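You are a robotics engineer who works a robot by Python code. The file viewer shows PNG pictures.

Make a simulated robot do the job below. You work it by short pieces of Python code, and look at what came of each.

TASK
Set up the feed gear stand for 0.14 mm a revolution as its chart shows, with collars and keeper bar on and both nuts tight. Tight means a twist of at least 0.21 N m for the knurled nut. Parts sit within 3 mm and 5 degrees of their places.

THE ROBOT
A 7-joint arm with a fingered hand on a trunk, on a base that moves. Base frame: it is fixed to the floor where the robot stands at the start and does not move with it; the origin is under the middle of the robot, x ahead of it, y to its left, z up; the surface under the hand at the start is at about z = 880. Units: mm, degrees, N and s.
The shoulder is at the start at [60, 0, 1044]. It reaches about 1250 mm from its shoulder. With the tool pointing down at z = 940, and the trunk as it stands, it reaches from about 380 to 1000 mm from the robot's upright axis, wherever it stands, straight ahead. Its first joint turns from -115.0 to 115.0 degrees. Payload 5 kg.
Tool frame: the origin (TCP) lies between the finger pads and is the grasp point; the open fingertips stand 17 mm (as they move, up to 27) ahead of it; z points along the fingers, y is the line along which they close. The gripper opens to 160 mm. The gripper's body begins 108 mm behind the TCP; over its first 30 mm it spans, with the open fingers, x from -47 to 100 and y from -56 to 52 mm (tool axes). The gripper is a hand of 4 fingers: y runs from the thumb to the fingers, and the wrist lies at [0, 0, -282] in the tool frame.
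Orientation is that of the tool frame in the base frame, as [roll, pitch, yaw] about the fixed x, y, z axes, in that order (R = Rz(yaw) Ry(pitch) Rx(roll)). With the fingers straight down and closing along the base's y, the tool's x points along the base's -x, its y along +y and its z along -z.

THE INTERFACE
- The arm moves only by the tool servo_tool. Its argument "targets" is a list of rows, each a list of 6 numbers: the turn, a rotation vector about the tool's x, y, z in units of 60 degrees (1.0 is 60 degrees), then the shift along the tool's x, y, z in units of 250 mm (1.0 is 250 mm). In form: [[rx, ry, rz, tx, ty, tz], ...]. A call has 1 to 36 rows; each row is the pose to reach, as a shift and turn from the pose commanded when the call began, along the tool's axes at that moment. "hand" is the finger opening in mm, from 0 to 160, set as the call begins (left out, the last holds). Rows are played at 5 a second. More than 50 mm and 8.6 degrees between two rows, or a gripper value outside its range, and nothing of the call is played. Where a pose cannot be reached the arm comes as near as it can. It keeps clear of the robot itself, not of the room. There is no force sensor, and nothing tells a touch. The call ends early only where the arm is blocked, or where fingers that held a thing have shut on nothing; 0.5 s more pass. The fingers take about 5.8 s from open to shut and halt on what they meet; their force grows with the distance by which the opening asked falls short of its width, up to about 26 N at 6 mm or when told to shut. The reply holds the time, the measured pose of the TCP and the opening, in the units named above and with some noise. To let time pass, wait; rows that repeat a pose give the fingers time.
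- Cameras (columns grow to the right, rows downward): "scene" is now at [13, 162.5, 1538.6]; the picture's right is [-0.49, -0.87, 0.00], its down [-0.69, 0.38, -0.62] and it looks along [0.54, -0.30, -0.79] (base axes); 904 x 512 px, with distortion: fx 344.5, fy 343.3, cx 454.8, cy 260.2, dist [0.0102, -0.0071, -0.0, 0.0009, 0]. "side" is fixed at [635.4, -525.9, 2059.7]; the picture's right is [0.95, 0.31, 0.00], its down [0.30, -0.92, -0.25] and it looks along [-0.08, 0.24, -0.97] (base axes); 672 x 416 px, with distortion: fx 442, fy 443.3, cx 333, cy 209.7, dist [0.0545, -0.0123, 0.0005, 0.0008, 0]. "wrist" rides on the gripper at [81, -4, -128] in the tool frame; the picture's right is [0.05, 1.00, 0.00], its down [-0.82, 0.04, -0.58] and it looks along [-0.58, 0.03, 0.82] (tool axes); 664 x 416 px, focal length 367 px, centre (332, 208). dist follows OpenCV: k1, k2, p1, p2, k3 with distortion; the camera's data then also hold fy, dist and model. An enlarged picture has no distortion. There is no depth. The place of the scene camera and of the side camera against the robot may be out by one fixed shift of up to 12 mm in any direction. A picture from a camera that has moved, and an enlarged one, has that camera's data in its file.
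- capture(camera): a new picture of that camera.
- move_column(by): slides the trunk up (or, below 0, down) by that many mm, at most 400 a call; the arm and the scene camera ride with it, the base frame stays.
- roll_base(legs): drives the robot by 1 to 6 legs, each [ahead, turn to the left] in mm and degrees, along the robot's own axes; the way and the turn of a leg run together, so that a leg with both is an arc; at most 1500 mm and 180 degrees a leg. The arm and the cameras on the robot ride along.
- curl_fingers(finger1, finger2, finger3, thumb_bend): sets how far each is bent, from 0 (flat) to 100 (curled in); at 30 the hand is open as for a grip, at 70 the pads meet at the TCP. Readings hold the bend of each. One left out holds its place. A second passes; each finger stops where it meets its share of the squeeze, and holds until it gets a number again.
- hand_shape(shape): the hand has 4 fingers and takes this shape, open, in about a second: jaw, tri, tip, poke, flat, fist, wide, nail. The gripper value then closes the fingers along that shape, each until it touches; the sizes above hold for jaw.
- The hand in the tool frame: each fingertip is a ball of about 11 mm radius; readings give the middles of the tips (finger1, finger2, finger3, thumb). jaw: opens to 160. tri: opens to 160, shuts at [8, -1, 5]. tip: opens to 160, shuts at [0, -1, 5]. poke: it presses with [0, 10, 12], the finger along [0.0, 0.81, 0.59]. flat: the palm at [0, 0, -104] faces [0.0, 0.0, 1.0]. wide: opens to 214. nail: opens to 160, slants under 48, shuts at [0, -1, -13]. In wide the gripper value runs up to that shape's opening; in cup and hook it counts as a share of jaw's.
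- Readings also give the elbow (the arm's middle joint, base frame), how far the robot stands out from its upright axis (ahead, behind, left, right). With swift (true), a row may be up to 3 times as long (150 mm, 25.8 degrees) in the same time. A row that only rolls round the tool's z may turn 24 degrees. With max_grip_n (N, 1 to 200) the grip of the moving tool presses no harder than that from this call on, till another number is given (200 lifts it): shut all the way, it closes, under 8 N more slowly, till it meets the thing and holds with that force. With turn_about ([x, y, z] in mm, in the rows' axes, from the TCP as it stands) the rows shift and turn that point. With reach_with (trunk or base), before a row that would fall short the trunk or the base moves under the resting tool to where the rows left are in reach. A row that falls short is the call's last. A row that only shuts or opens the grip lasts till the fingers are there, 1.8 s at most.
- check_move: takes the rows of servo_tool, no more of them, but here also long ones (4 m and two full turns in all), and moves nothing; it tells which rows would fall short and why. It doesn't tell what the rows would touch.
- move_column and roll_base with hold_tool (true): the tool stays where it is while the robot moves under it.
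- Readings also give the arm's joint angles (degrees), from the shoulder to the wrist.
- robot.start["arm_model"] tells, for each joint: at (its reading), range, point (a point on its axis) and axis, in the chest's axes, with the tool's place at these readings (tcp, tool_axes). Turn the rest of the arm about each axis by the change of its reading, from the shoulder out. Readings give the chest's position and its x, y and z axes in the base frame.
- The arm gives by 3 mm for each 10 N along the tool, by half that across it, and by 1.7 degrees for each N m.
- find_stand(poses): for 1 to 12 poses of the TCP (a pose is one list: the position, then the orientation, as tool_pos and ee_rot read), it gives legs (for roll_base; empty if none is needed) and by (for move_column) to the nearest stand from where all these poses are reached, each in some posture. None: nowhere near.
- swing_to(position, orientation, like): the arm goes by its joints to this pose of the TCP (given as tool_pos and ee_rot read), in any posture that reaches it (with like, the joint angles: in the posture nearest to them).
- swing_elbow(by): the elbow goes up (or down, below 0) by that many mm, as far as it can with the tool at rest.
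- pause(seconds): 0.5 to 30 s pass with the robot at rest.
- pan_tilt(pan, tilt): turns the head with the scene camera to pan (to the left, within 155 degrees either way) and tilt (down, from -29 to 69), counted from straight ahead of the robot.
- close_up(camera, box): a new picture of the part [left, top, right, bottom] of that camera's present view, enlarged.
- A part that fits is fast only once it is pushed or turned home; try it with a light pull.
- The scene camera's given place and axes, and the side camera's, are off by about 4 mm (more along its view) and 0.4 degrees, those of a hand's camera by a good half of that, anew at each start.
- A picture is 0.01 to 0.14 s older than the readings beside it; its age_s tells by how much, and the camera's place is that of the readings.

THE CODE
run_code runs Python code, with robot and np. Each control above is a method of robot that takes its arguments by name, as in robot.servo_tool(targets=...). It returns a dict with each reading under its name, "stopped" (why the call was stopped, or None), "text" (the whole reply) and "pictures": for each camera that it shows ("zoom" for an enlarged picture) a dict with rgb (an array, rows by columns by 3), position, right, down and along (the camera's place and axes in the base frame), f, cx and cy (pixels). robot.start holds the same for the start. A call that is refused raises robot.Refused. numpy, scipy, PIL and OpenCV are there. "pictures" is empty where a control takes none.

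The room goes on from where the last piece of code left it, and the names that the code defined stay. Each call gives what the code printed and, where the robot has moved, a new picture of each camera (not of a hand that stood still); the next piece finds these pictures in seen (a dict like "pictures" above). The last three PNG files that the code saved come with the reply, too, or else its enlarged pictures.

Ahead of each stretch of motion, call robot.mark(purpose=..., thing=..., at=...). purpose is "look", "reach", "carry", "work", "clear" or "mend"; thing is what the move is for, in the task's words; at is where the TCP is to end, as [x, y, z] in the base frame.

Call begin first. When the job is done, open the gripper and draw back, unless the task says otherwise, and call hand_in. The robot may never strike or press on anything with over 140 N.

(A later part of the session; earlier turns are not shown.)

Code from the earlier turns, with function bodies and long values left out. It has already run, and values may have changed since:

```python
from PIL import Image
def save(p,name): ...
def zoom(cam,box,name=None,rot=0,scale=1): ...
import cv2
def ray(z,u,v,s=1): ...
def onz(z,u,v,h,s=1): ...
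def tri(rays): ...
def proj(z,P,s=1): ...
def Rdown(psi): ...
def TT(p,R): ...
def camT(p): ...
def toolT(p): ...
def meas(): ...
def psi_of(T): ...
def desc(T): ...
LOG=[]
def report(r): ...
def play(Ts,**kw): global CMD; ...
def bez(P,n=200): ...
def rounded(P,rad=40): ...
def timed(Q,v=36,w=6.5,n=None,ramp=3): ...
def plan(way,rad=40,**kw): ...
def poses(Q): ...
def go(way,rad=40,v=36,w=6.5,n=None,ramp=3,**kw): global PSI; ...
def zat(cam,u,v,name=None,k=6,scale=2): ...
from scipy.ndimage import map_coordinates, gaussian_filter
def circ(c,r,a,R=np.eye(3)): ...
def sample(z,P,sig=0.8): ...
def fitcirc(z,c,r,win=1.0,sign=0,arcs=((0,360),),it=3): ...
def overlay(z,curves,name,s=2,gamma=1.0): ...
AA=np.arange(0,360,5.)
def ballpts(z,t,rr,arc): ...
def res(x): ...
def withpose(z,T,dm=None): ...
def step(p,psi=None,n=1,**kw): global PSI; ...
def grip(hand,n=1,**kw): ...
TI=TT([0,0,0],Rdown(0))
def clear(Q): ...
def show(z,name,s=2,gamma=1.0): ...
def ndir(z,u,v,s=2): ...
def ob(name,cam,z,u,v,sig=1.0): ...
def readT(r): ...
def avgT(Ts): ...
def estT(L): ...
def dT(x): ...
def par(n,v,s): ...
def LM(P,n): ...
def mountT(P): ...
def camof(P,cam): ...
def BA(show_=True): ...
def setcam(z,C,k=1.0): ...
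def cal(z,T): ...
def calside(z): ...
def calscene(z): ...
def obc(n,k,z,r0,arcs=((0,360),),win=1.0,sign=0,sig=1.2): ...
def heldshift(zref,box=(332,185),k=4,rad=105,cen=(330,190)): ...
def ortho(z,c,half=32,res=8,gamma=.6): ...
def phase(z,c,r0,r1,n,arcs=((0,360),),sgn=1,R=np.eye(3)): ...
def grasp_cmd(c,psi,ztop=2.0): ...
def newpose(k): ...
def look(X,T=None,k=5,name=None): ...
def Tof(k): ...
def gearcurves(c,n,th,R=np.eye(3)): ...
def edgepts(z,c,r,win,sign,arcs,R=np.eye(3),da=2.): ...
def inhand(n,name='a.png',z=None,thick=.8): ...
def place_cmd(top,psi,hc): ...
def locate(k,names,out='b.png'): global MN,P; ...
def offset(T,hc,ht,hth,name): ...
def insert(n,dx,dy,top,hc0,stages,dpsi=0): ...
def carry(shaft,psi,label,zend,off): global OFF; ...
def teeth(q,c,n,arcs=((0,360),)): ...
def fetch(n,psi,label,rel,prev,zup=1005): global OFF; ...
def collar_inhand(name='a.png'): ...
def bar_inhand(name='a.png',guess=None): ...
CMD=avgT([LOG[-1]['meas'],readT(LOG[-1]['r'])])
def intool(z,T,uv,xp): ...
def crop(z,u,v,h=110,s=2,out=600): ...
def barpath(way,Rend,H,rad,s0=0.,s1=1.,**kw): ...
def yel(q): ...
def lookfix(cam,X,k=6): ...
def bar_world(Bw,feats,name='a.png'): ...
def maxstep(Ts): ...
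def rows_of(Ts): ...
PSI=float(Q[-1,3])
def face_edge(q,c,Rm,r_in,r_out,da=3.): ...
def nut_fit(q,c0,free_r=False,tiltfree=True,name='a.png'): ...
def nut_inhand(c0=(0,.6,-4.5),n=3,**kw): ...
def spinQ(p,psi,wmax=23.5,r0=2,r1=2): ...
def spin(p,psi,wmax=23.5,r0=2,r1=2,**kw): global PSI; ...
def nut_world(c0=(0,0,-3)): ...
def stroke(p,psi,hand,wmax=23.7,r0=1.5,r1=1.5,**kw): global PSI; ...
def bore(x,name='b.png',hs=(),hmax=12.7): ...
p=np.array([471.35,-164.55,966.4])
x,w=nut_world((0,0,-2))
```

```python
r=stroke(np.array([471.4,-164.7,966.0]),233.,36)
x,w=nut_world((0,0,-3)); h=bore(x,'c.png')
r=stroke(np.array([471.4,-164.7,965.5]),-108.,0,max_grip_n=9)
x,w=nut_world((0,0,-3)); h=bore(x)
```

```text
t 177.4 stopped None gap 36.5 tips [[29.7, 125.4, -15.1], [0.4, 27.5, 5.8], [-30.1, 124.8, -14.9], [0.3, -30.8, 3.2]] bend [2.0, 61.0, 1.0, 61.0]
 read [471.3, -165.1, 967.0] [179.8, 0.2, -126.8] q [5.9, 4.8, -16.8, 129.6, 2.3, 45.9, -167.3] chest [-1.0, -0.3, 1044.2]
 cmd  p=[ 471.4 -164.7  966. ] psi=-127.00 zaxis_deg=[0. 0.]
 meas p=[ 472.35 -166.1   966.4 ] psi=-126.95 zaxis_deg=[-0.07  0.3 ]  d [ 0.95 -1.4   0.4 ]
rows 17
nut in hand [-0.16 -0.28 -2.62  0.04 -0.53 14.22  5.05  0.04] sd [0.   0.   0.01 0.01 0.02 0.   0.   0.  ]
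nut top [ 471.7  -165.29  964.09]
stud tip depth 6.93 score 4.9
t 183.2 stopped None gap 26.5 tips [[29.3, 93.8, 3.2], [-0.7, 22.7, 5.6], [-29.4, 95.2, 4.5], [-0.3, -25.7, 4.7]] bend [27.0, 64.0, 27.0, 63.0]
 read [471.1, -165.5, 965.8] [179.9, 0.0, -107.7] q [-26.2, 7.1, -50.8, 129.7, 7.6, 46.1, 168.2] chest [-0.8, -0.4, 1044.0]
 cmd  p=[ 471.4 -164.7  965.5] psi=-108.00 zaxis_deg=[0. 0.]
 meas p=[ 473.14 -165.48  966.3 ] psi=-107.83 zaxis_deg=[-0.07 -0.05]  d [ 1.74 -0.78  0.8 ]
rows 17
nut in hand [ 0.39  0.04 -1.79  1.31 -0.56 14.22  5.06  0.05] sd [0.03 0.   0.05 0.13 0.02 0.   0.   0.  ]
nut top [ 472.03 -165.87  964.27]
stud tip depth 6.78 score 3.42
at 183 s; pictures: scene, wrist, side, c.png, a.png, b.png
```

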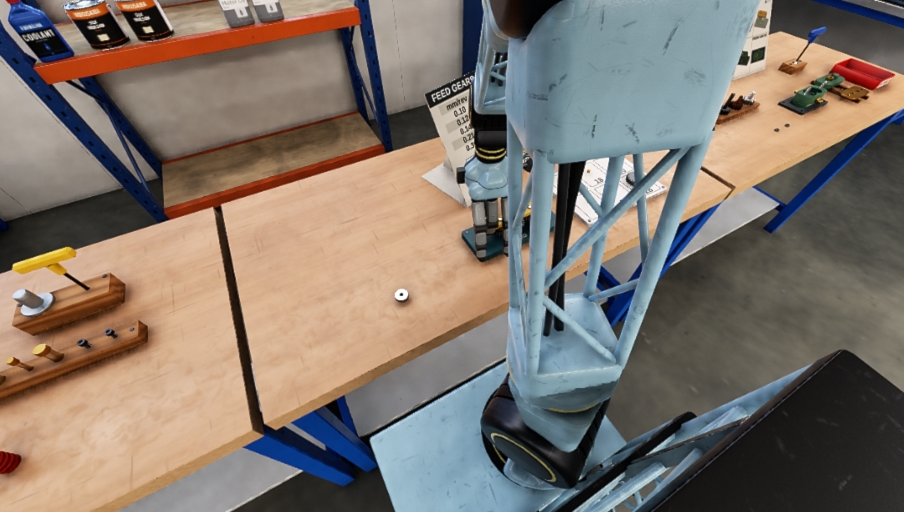

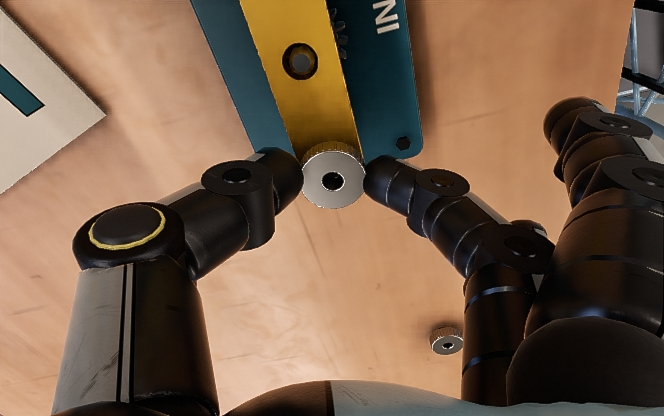

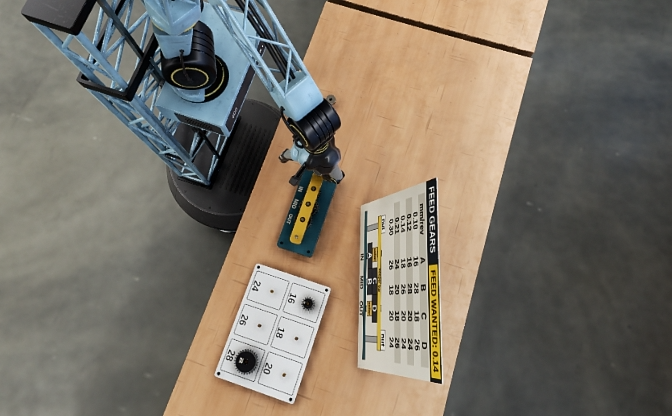

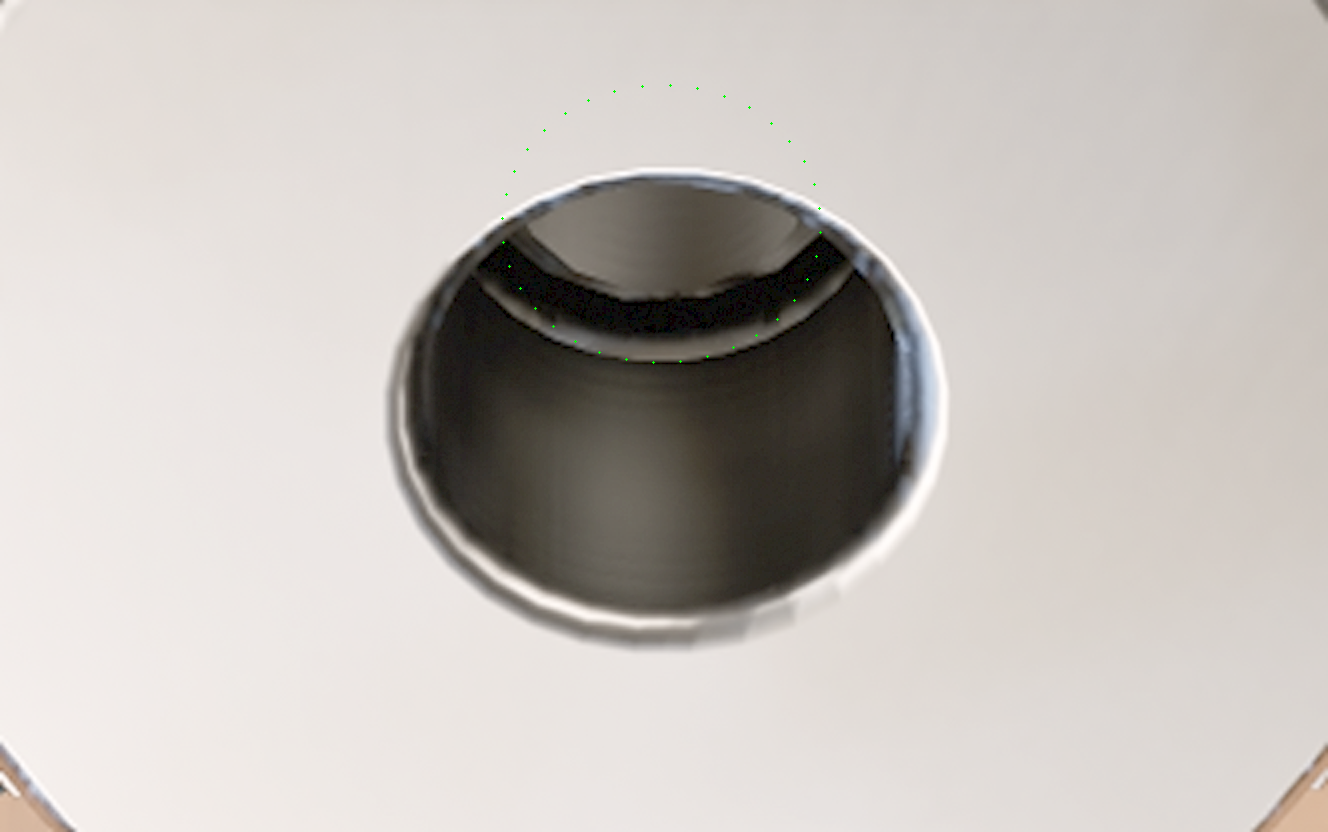

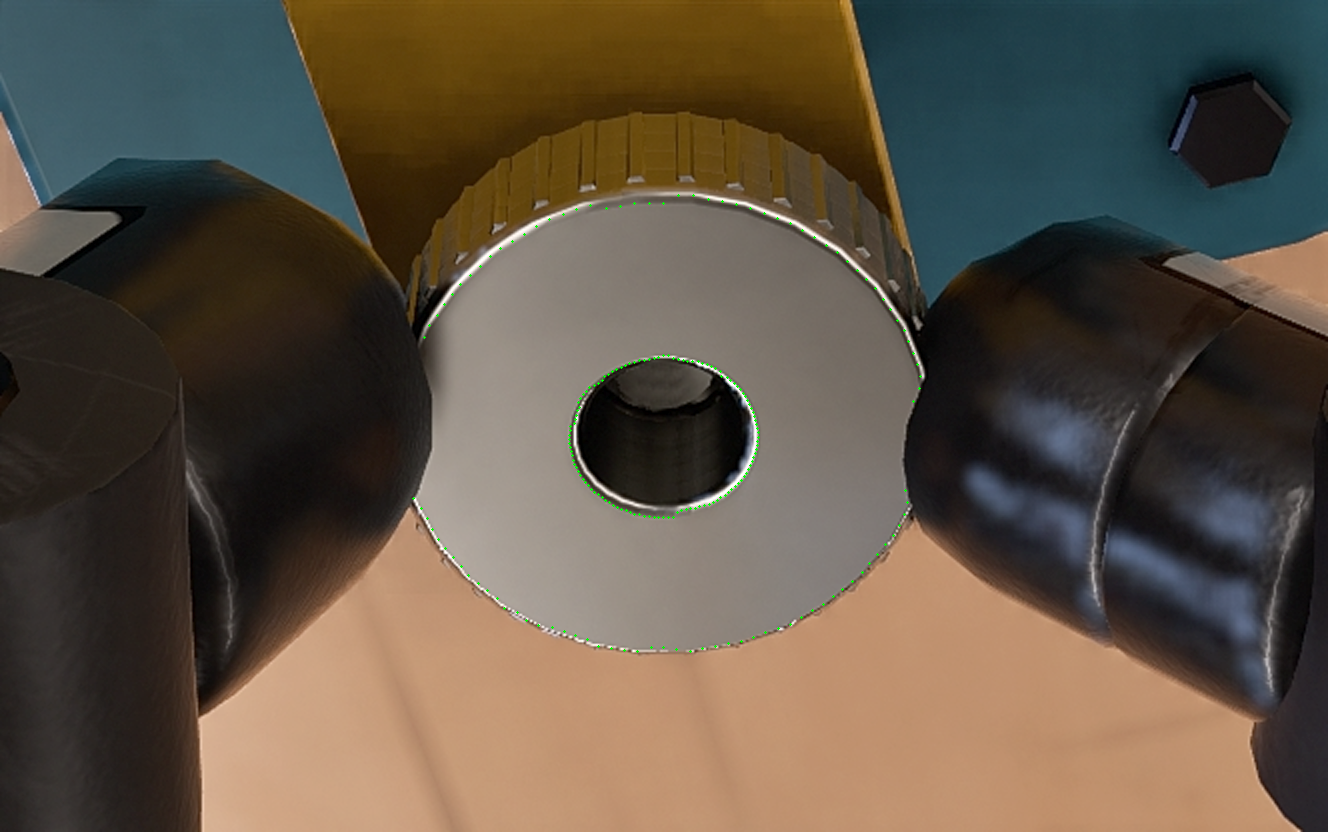

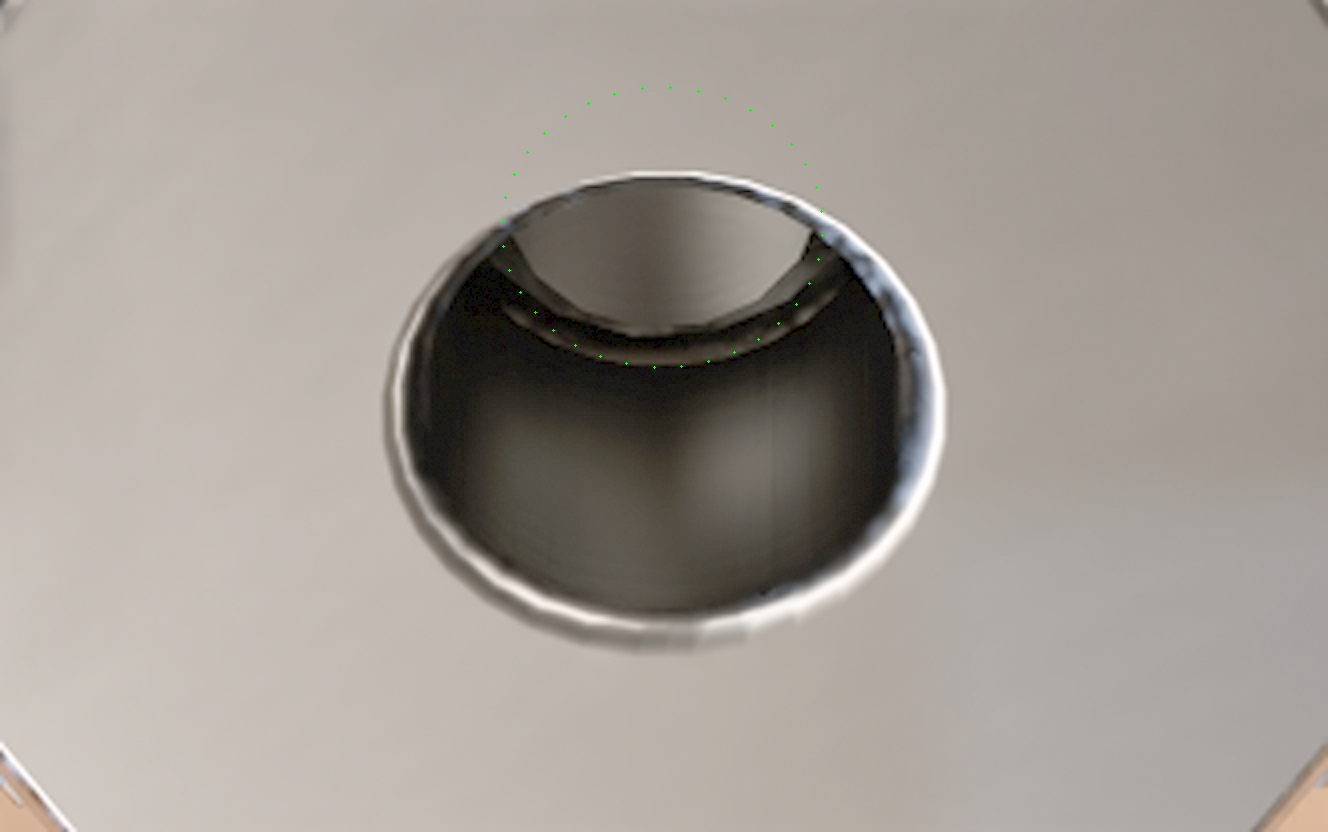

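```python
SN={}
def snap(tag,x,name='a.png'):
    ims=[]
    for i in range(4):
        z=look(x[:3]+[1,0,-2],TI,k=5.6); ims.append(z['rgb'].astype(float))
    z=dict(z); z['rgb']=np.mean(ims,0); q=cal(z,TI)
    full=np.mean([robot.capture(camera='wrist')['pictures']['wrist']['rgb'].astype(float) for i in range(3)],0)
    SN[tag]=dict(q=q,x=x.copy(),psi=PSI,full=full,L=LOG[-1])
    a=np.arange(80,-80,-.125); d=np.linspace(-4,1.5,110)
    Pp=circ(x[:3],14.9+0*a,a)[None]+np.array([0,0,1.])*d[:,None,None]
    S=sample(q,Pp,.3); S=(255*(S/255)**.7).astype(np.uint8); SN[tag]['strip']=S
    im=cv2.resize((255*(z['rgb']/255)**.7).astype(np.uint8),(1280,802),interpolation=cv2.INTER_CUBIC)
    Image.fromarray(np.concatenate([S,im],0)).save(name)
snap('s4',x)
z=look(x[:3]+[14,0,-2],TI,k=12); show(z,'b.png',gamma=.7)
```

```text
at 183 s; pictures: a.png, b.png
```

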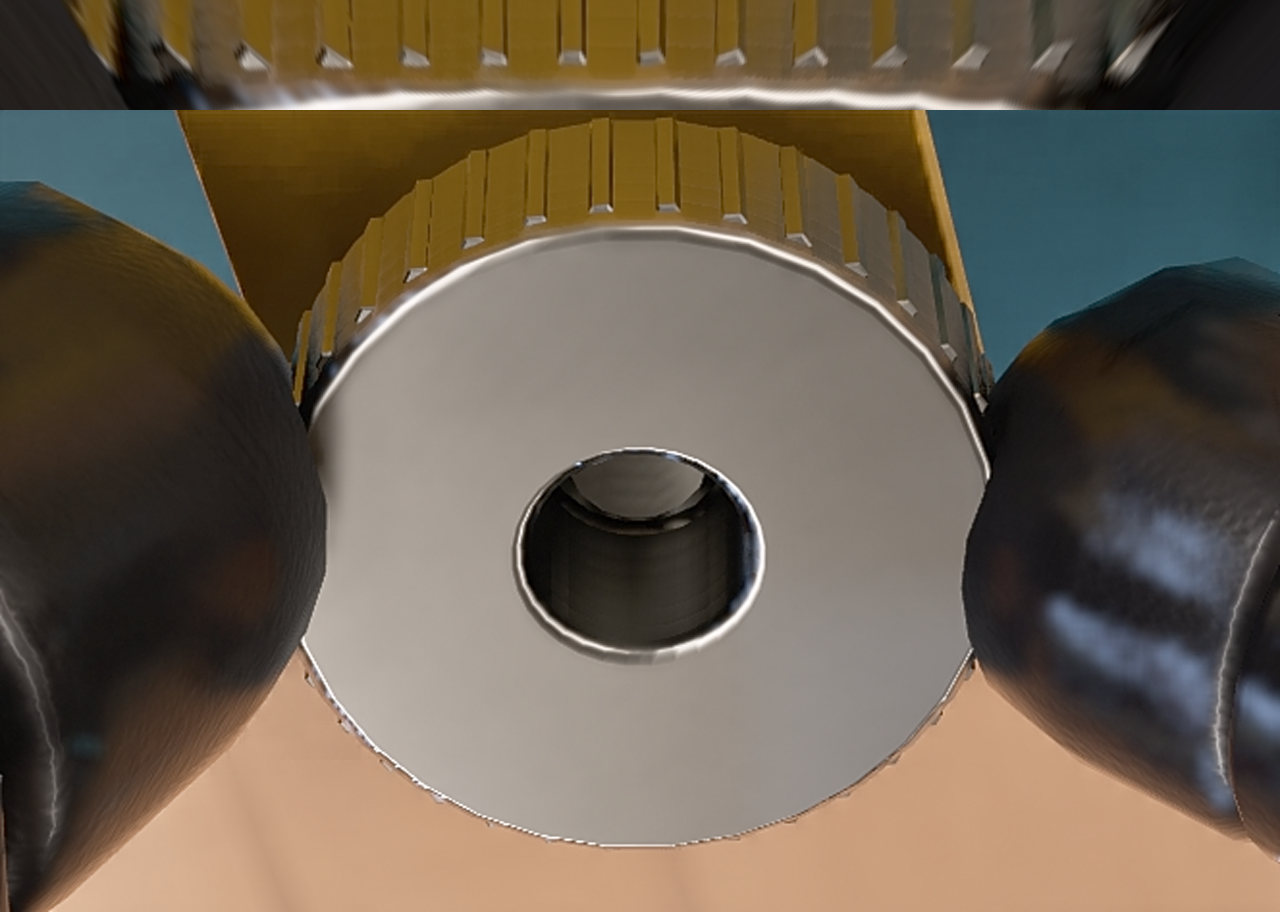

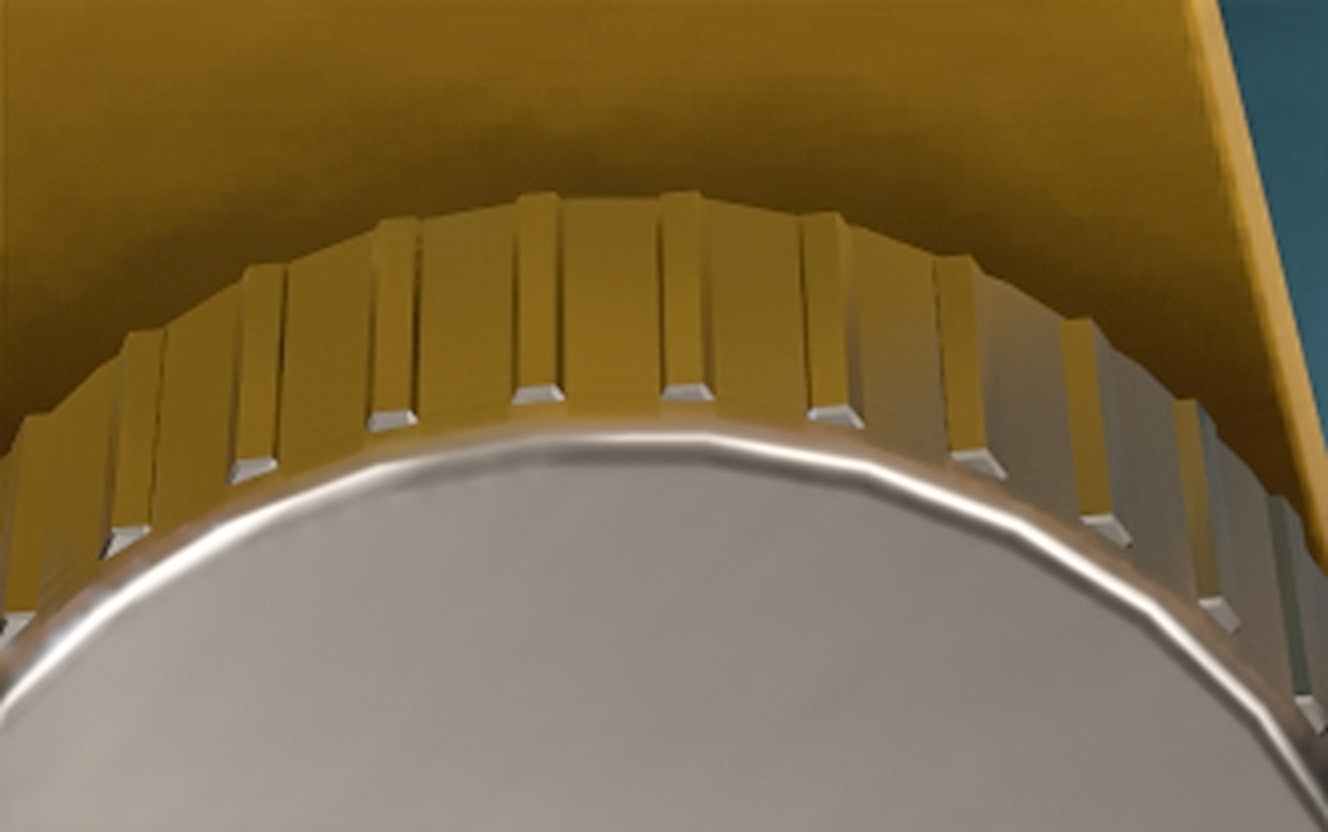

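```python
r=stroke(np.array([471.4,-164.7,965.8]),233.,36)
x,w=nut_world((0,0,-3)); snap('o5',x,'c.png')
r=stroke(np.array([471.4,-164.7,965.4]),-80.,0,max_grip_n=9)
x,w=nut_world((0,0,-3)); h=bore(x,hs=(8.1,)); snap('s5',x,'a.png')
```

```text
t 188.8 stopped None gap 35.7 tips [[29.5, 124.9, -14.6], [-0.5, 29.0, 6.6], [-30.3, 123.3, -14.9], [0.1, -30.2, 4.1]] bend [1.0, 61.0, 2.0, 61.0]
 read [470.9, -165.0, 967.4] [179.8, -0.1, -127.0] q [5.5, 4.8, -17.0, 129.6, 2.0, 45.9, -166.8] chest [-0.9, -0.3, 1044.1]
 cmd  p=[ 471.4 -164.7  965.8] psi=-127.00 zaxis_deg=[0. 0.]
 meas p=[ 471.02 -163.87  965.82] psi=-126.94 zaxis_deg=[-0.16  0.13]  d [-0.38  0.83  0.02]
rows 17
nut in hand [ 0.14 -0.08 -3.51 -0.01 -0.57 14.22  5.03  0.04] sd [0.01 0.   0.03 0.   0.03 0.   0.   0.  ]
nut top [ 470.8  -164.49  963.1 ]
t 193.7 stopped None gap 26.1 tips [[29.6, 99.2, 3.0], [-0.4, 21.9, 5.4], [-30.1, 94.5, 4.8], [0.0, -25.8, 4.0]] bend [23.0, 64.0, 26.0, 63.0]
 read [470.7, -165.1, 967.9] [-180.0, 0.1, -80.0] q [-22.2, 6.4, -46.5, 129.6, 6.6, 46.2, 141.2] chest [-1.0, -0.3, 1043.8]
 cmd  p=[ 471.4 -164.7  965.4] psi=-80.00 zaxis_deg=[0. 0.]
 meas p=[ 472.01 -165.49  966.26] psi=-79.87 zaxis_deg=[0.04 0.12]  d [ 0.61 -0.79  0.86]
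rows 16
nut in hand [ 0.25  0.17 -5.25  0.39  0.99 14.22  4.98  0.05] sd [0.   0.   0.01 0.01 0.01 0.   0.   0.  ]
nut top [ 471.56 -165.5   961.83]
stud tip depth 7.45 score 7.13
at 194 s; pictures: scene, wrist, side, c.png, b.png, a.png
```

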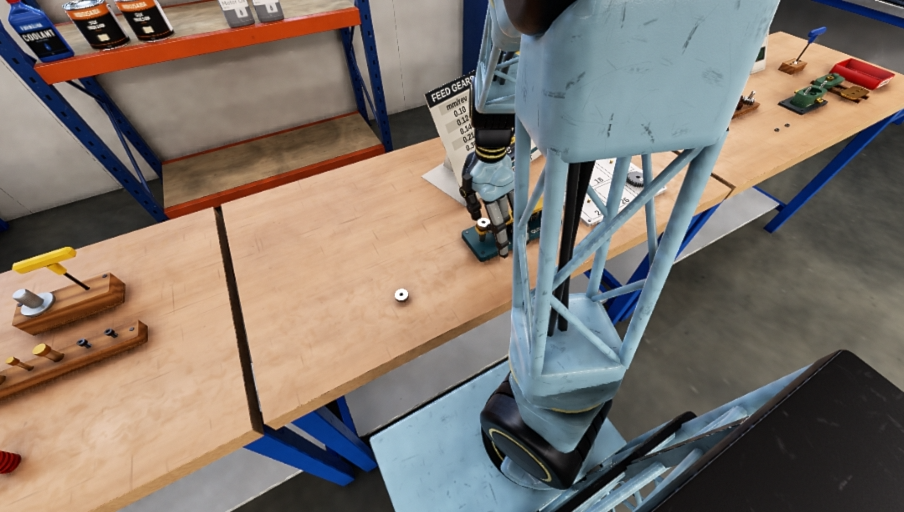

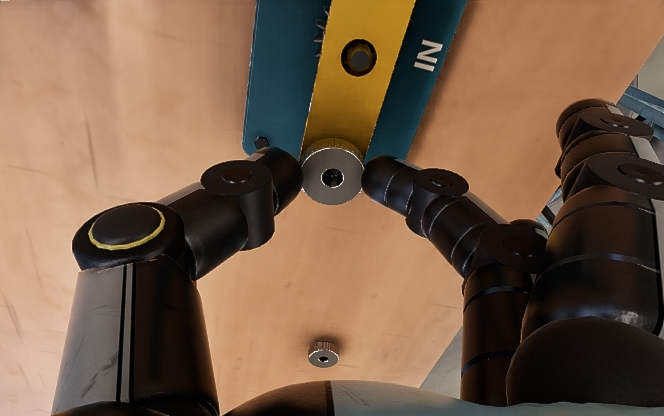

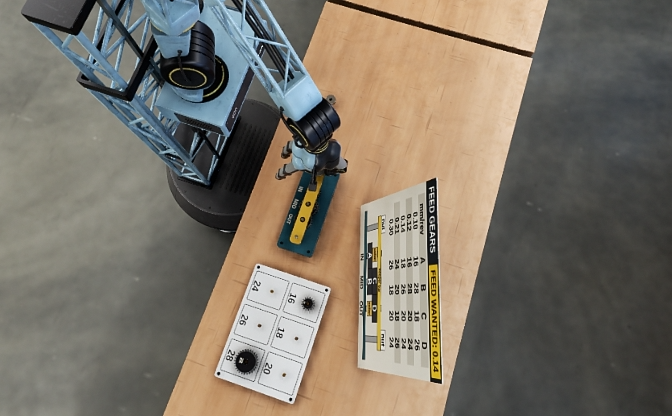

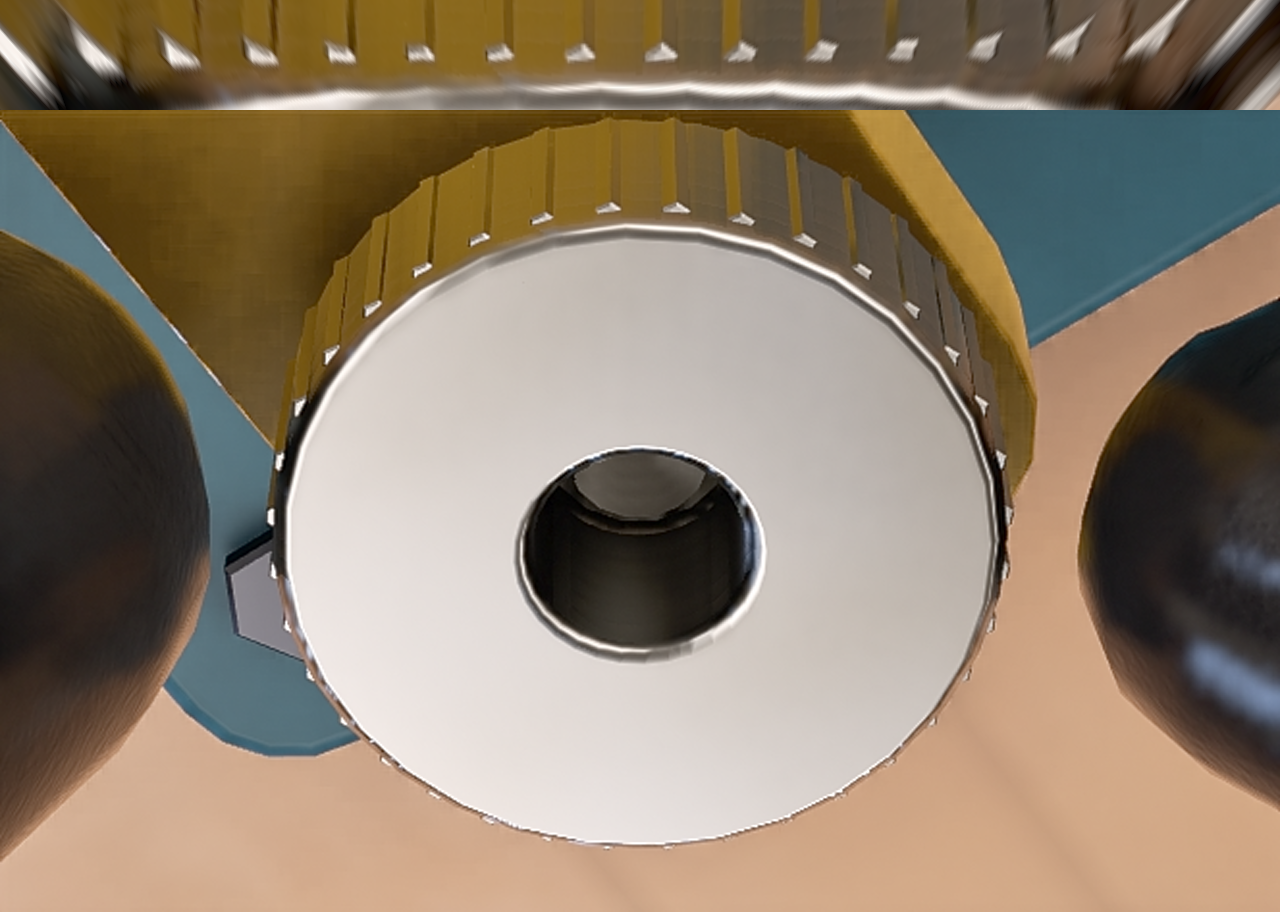

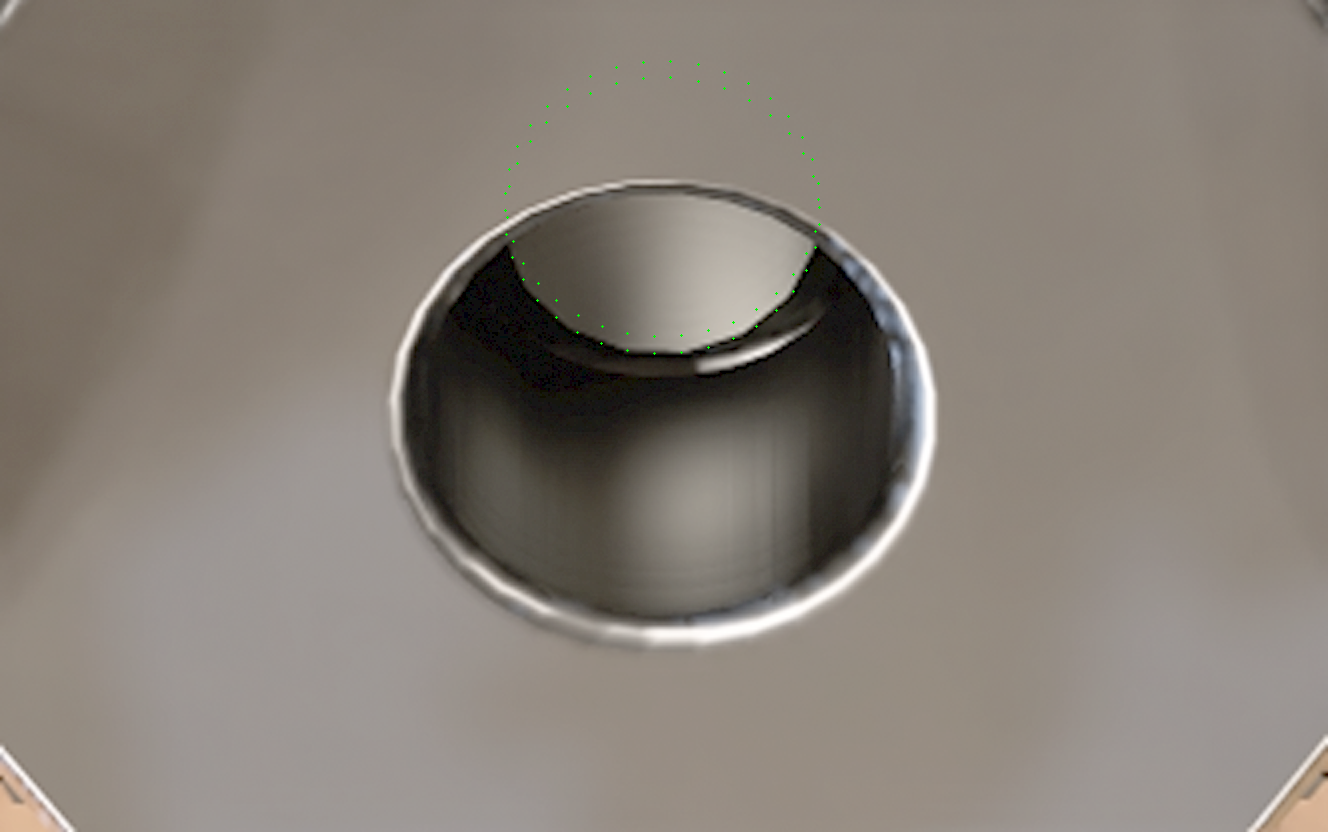

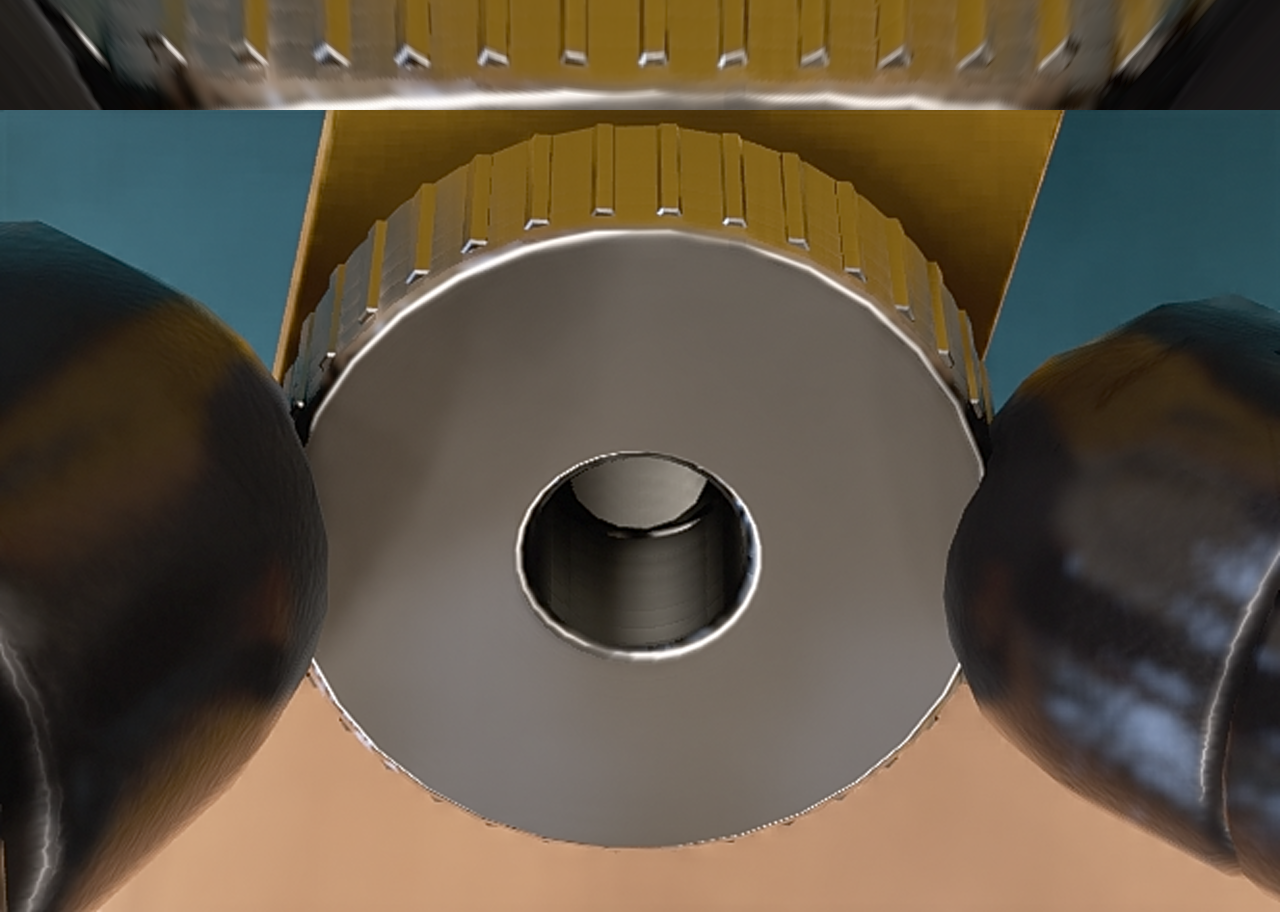

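```python
r=stroke(np.array([471.4,-164.7,963.0]),-72.,36,wmax=8)
x,w=nut_world((0,0,-2)); snap('o6',x,'c.png')
print(robot.check_move(targets=rows_of(poses(spinQ(CMD[:3,3],-105.,8))))['text'])
```

```text
t 196.3 stopped None gap 35.5 tips [[30.6, 125.9, -15.0], [-0.2, 29.3, 7.3], [-29.7, 125.6, -15.2], [-0.3, -30.3, 4.2]] bend [2.0, 61.0, 1.0, 61.0]
 read [471.3, -164.2, 961.7] [179.9, 0.1, -72.0] q [-21.2, 6.7, -45.4, 129.9, 6.8, 45.7, 133.2] chest [-0.8, -0.3, 1043.8]
 cmd  p=[ 471.4 -164.7  963. ] psi=-72.00 zaxis_deg=[0. 0.]
 meas p=[ 471.17 -165.26  961.87] psi=-72.00 zaxis_deg=[-0.17  0.06]  d [-0.23 -0.56 -1.13]
rows 3
nut in hand [ 0.86  0.24 -1.37  0.56  0.58 14.22  4.97  0.04] sd [0.01 0.   0.01 0.04 0.04 0.   0.   0.  ]
nut top [ 471.73 -165.47  960.41]
every row is in reach
fingertips at the last pose, as now bent (base frame): [[343.0, -161.0, 978.0], [443.0, -157.0, 956.0], [358.0, -104.0, 978.0], [500.0, -173.0, 959.0]]
at 196 s; pictures: scene, wrist, side, a.png, c.png
```

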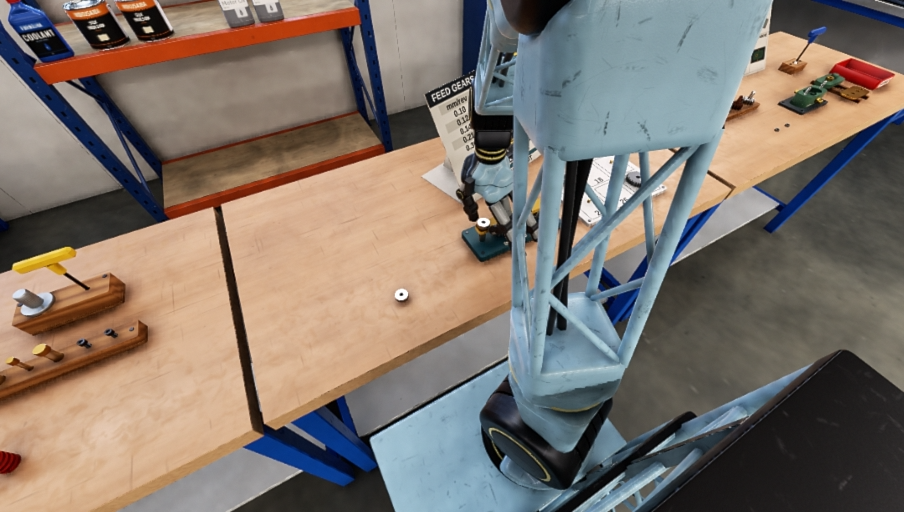

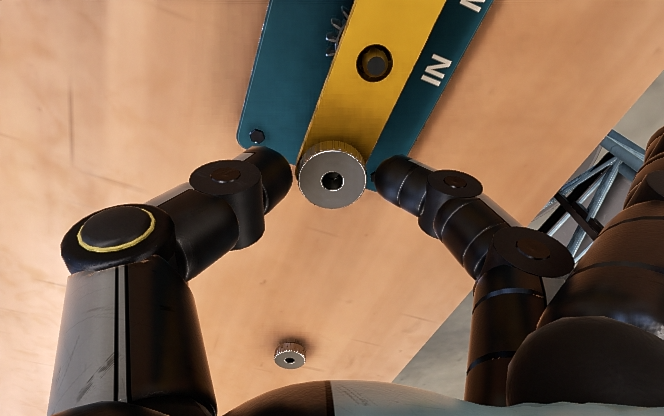

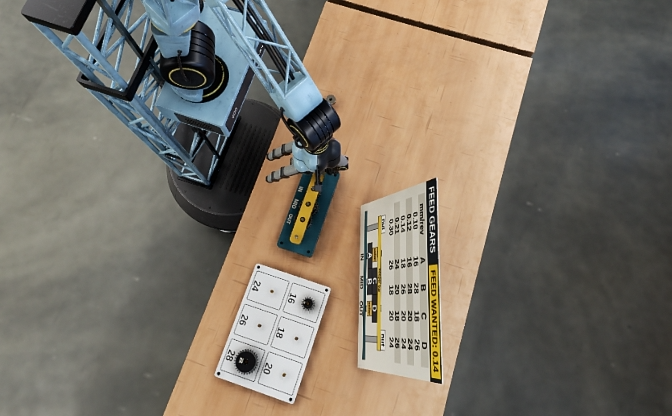

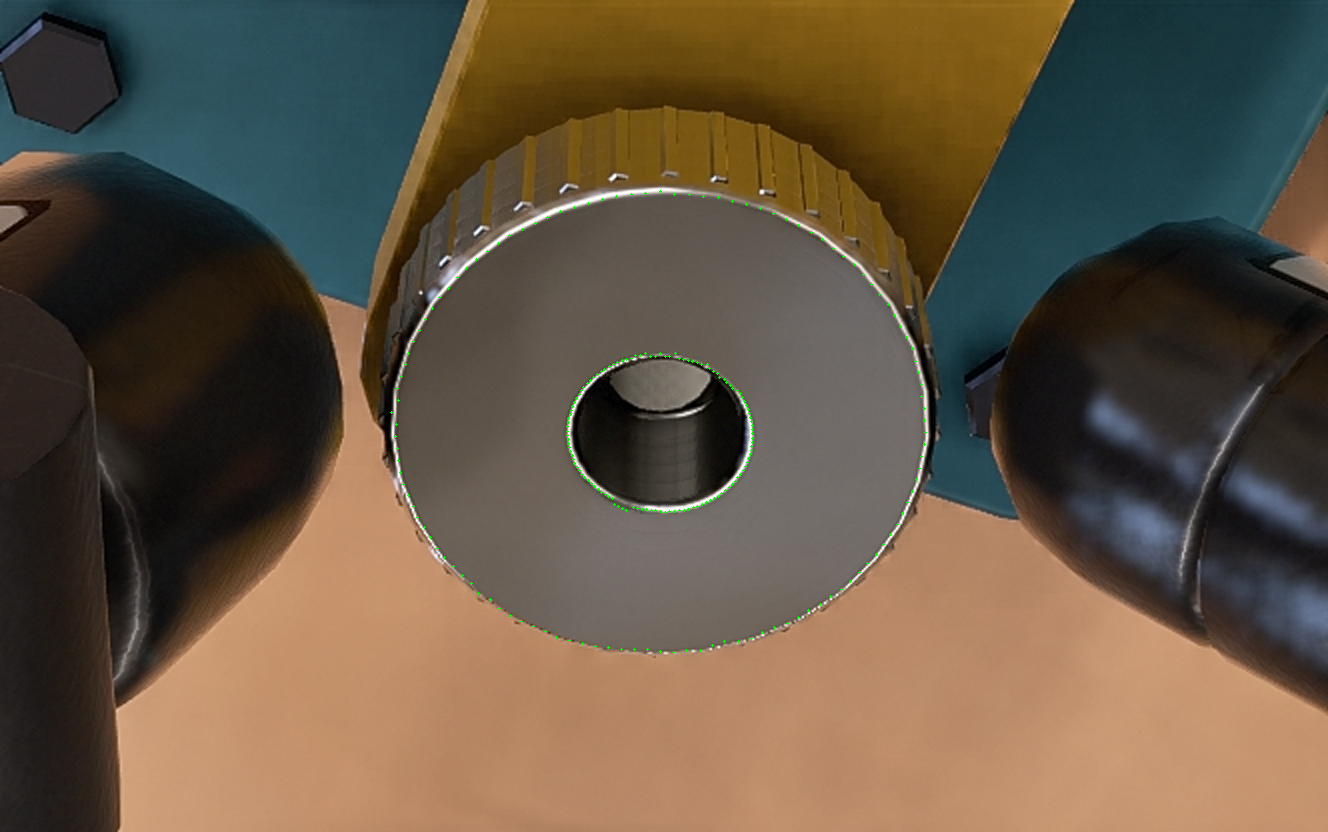

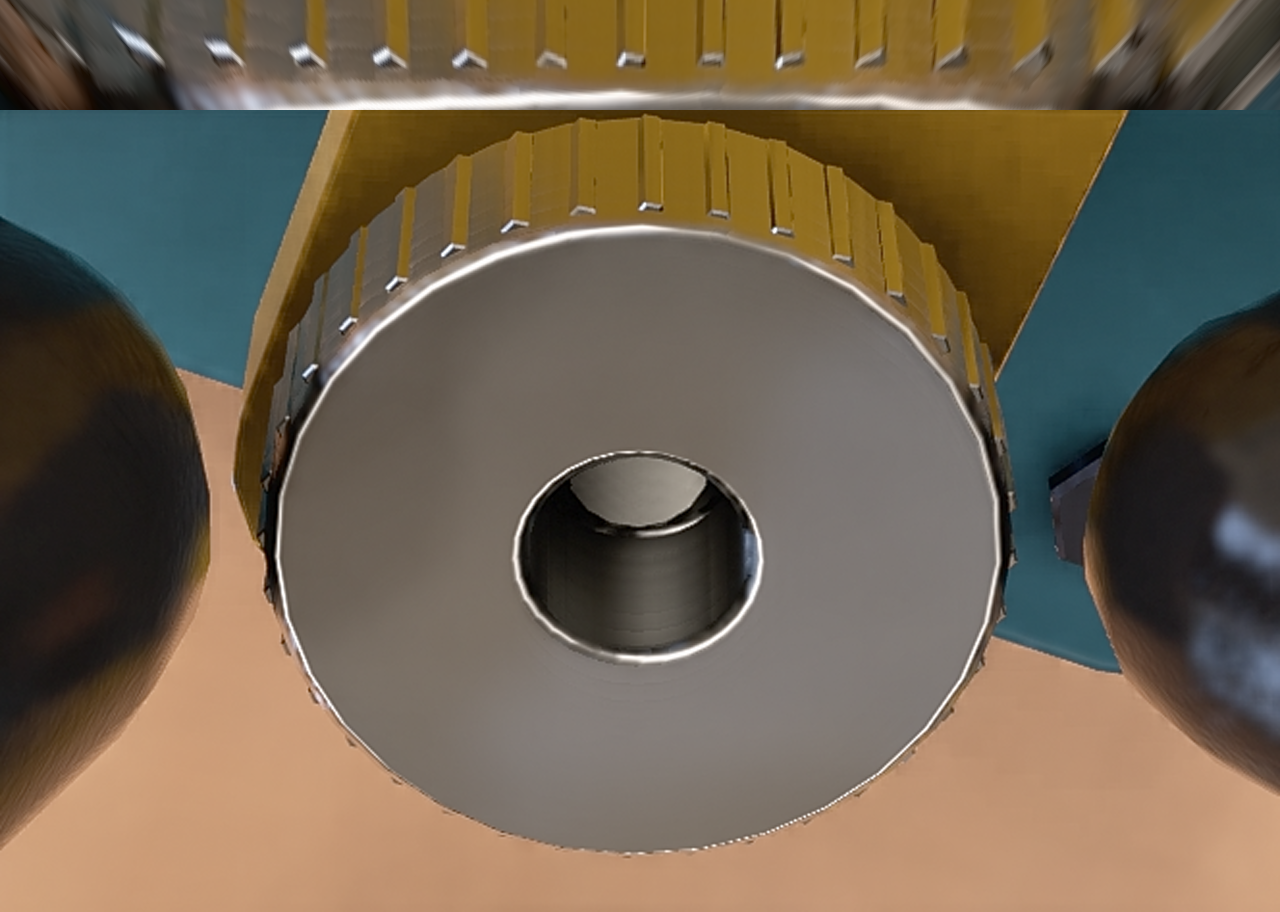

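```python
robot.mark(purpose='work',thing='knurled nut',at=[471.4,-165.0,962.9])
r=stroke(np.array([471.4,-165.0,962.9]),-105.,0,wmax=7,max_grip_n=30)
x,w=nut_world((0,0,-2)); h=bore(x); snap('s6',x,'c.png')
def bgshots(tag):
    out=[]
    for box in ([0,0,221,138],[221,0,442,138],[442,0,663,138],[215,225,436,363],[330,245,551,383]):
        zs=[zoom('wrist',box) for i in range(3)]; z=dict(zs[0]); z['rgb']=np.mean([a['rgb'].astype(float) for a in zs],0); out.append(cal(z,TI))
    SN[tag]['bg']=out
bgshots('s6')
```

```text
t 198.9 stopped None gap 25.2 tips [[30.3, 97.7, 3.7], [0.4, 21.4, 6.1], [-29.8, 95.4, 3.5], [-0.5, -25.1, 2.6]] bend [24.0, 65.0, 27.0, 63.0]
 read [470.4, -166.8, 963.8] [179.8, 0.1, -104.9] q [-24.2, 7.4, -49.1, 129.7, 7.9, 46.0, 164.7] chest [-0.9, -0.5, 1043.8]
 cmd  p=[ 471.4 -165.   962.9] psi=-105.00 zaxis_deg=[0. 0.]
 meas p=[ 471.06 -167.03  962.62] psi=-104.87 zaxis_deg=[-0.21  0.2 ]  d [-0.34 -2.03 -0.28]
rows 8
nut in hand [-1.05 -0.17 -0.38  0.4  -0.55 14.22  4.99  0.05] sd [0.01 0.   0.02 0.02 0.04 0.   0.01 0.  ]
nut top [ 470.83 -165.85  962.84]
stud tip depth 7.5 score 5.25
at 199 s; pictures: scene, wrist, side, a.png, b.png, c.png
```

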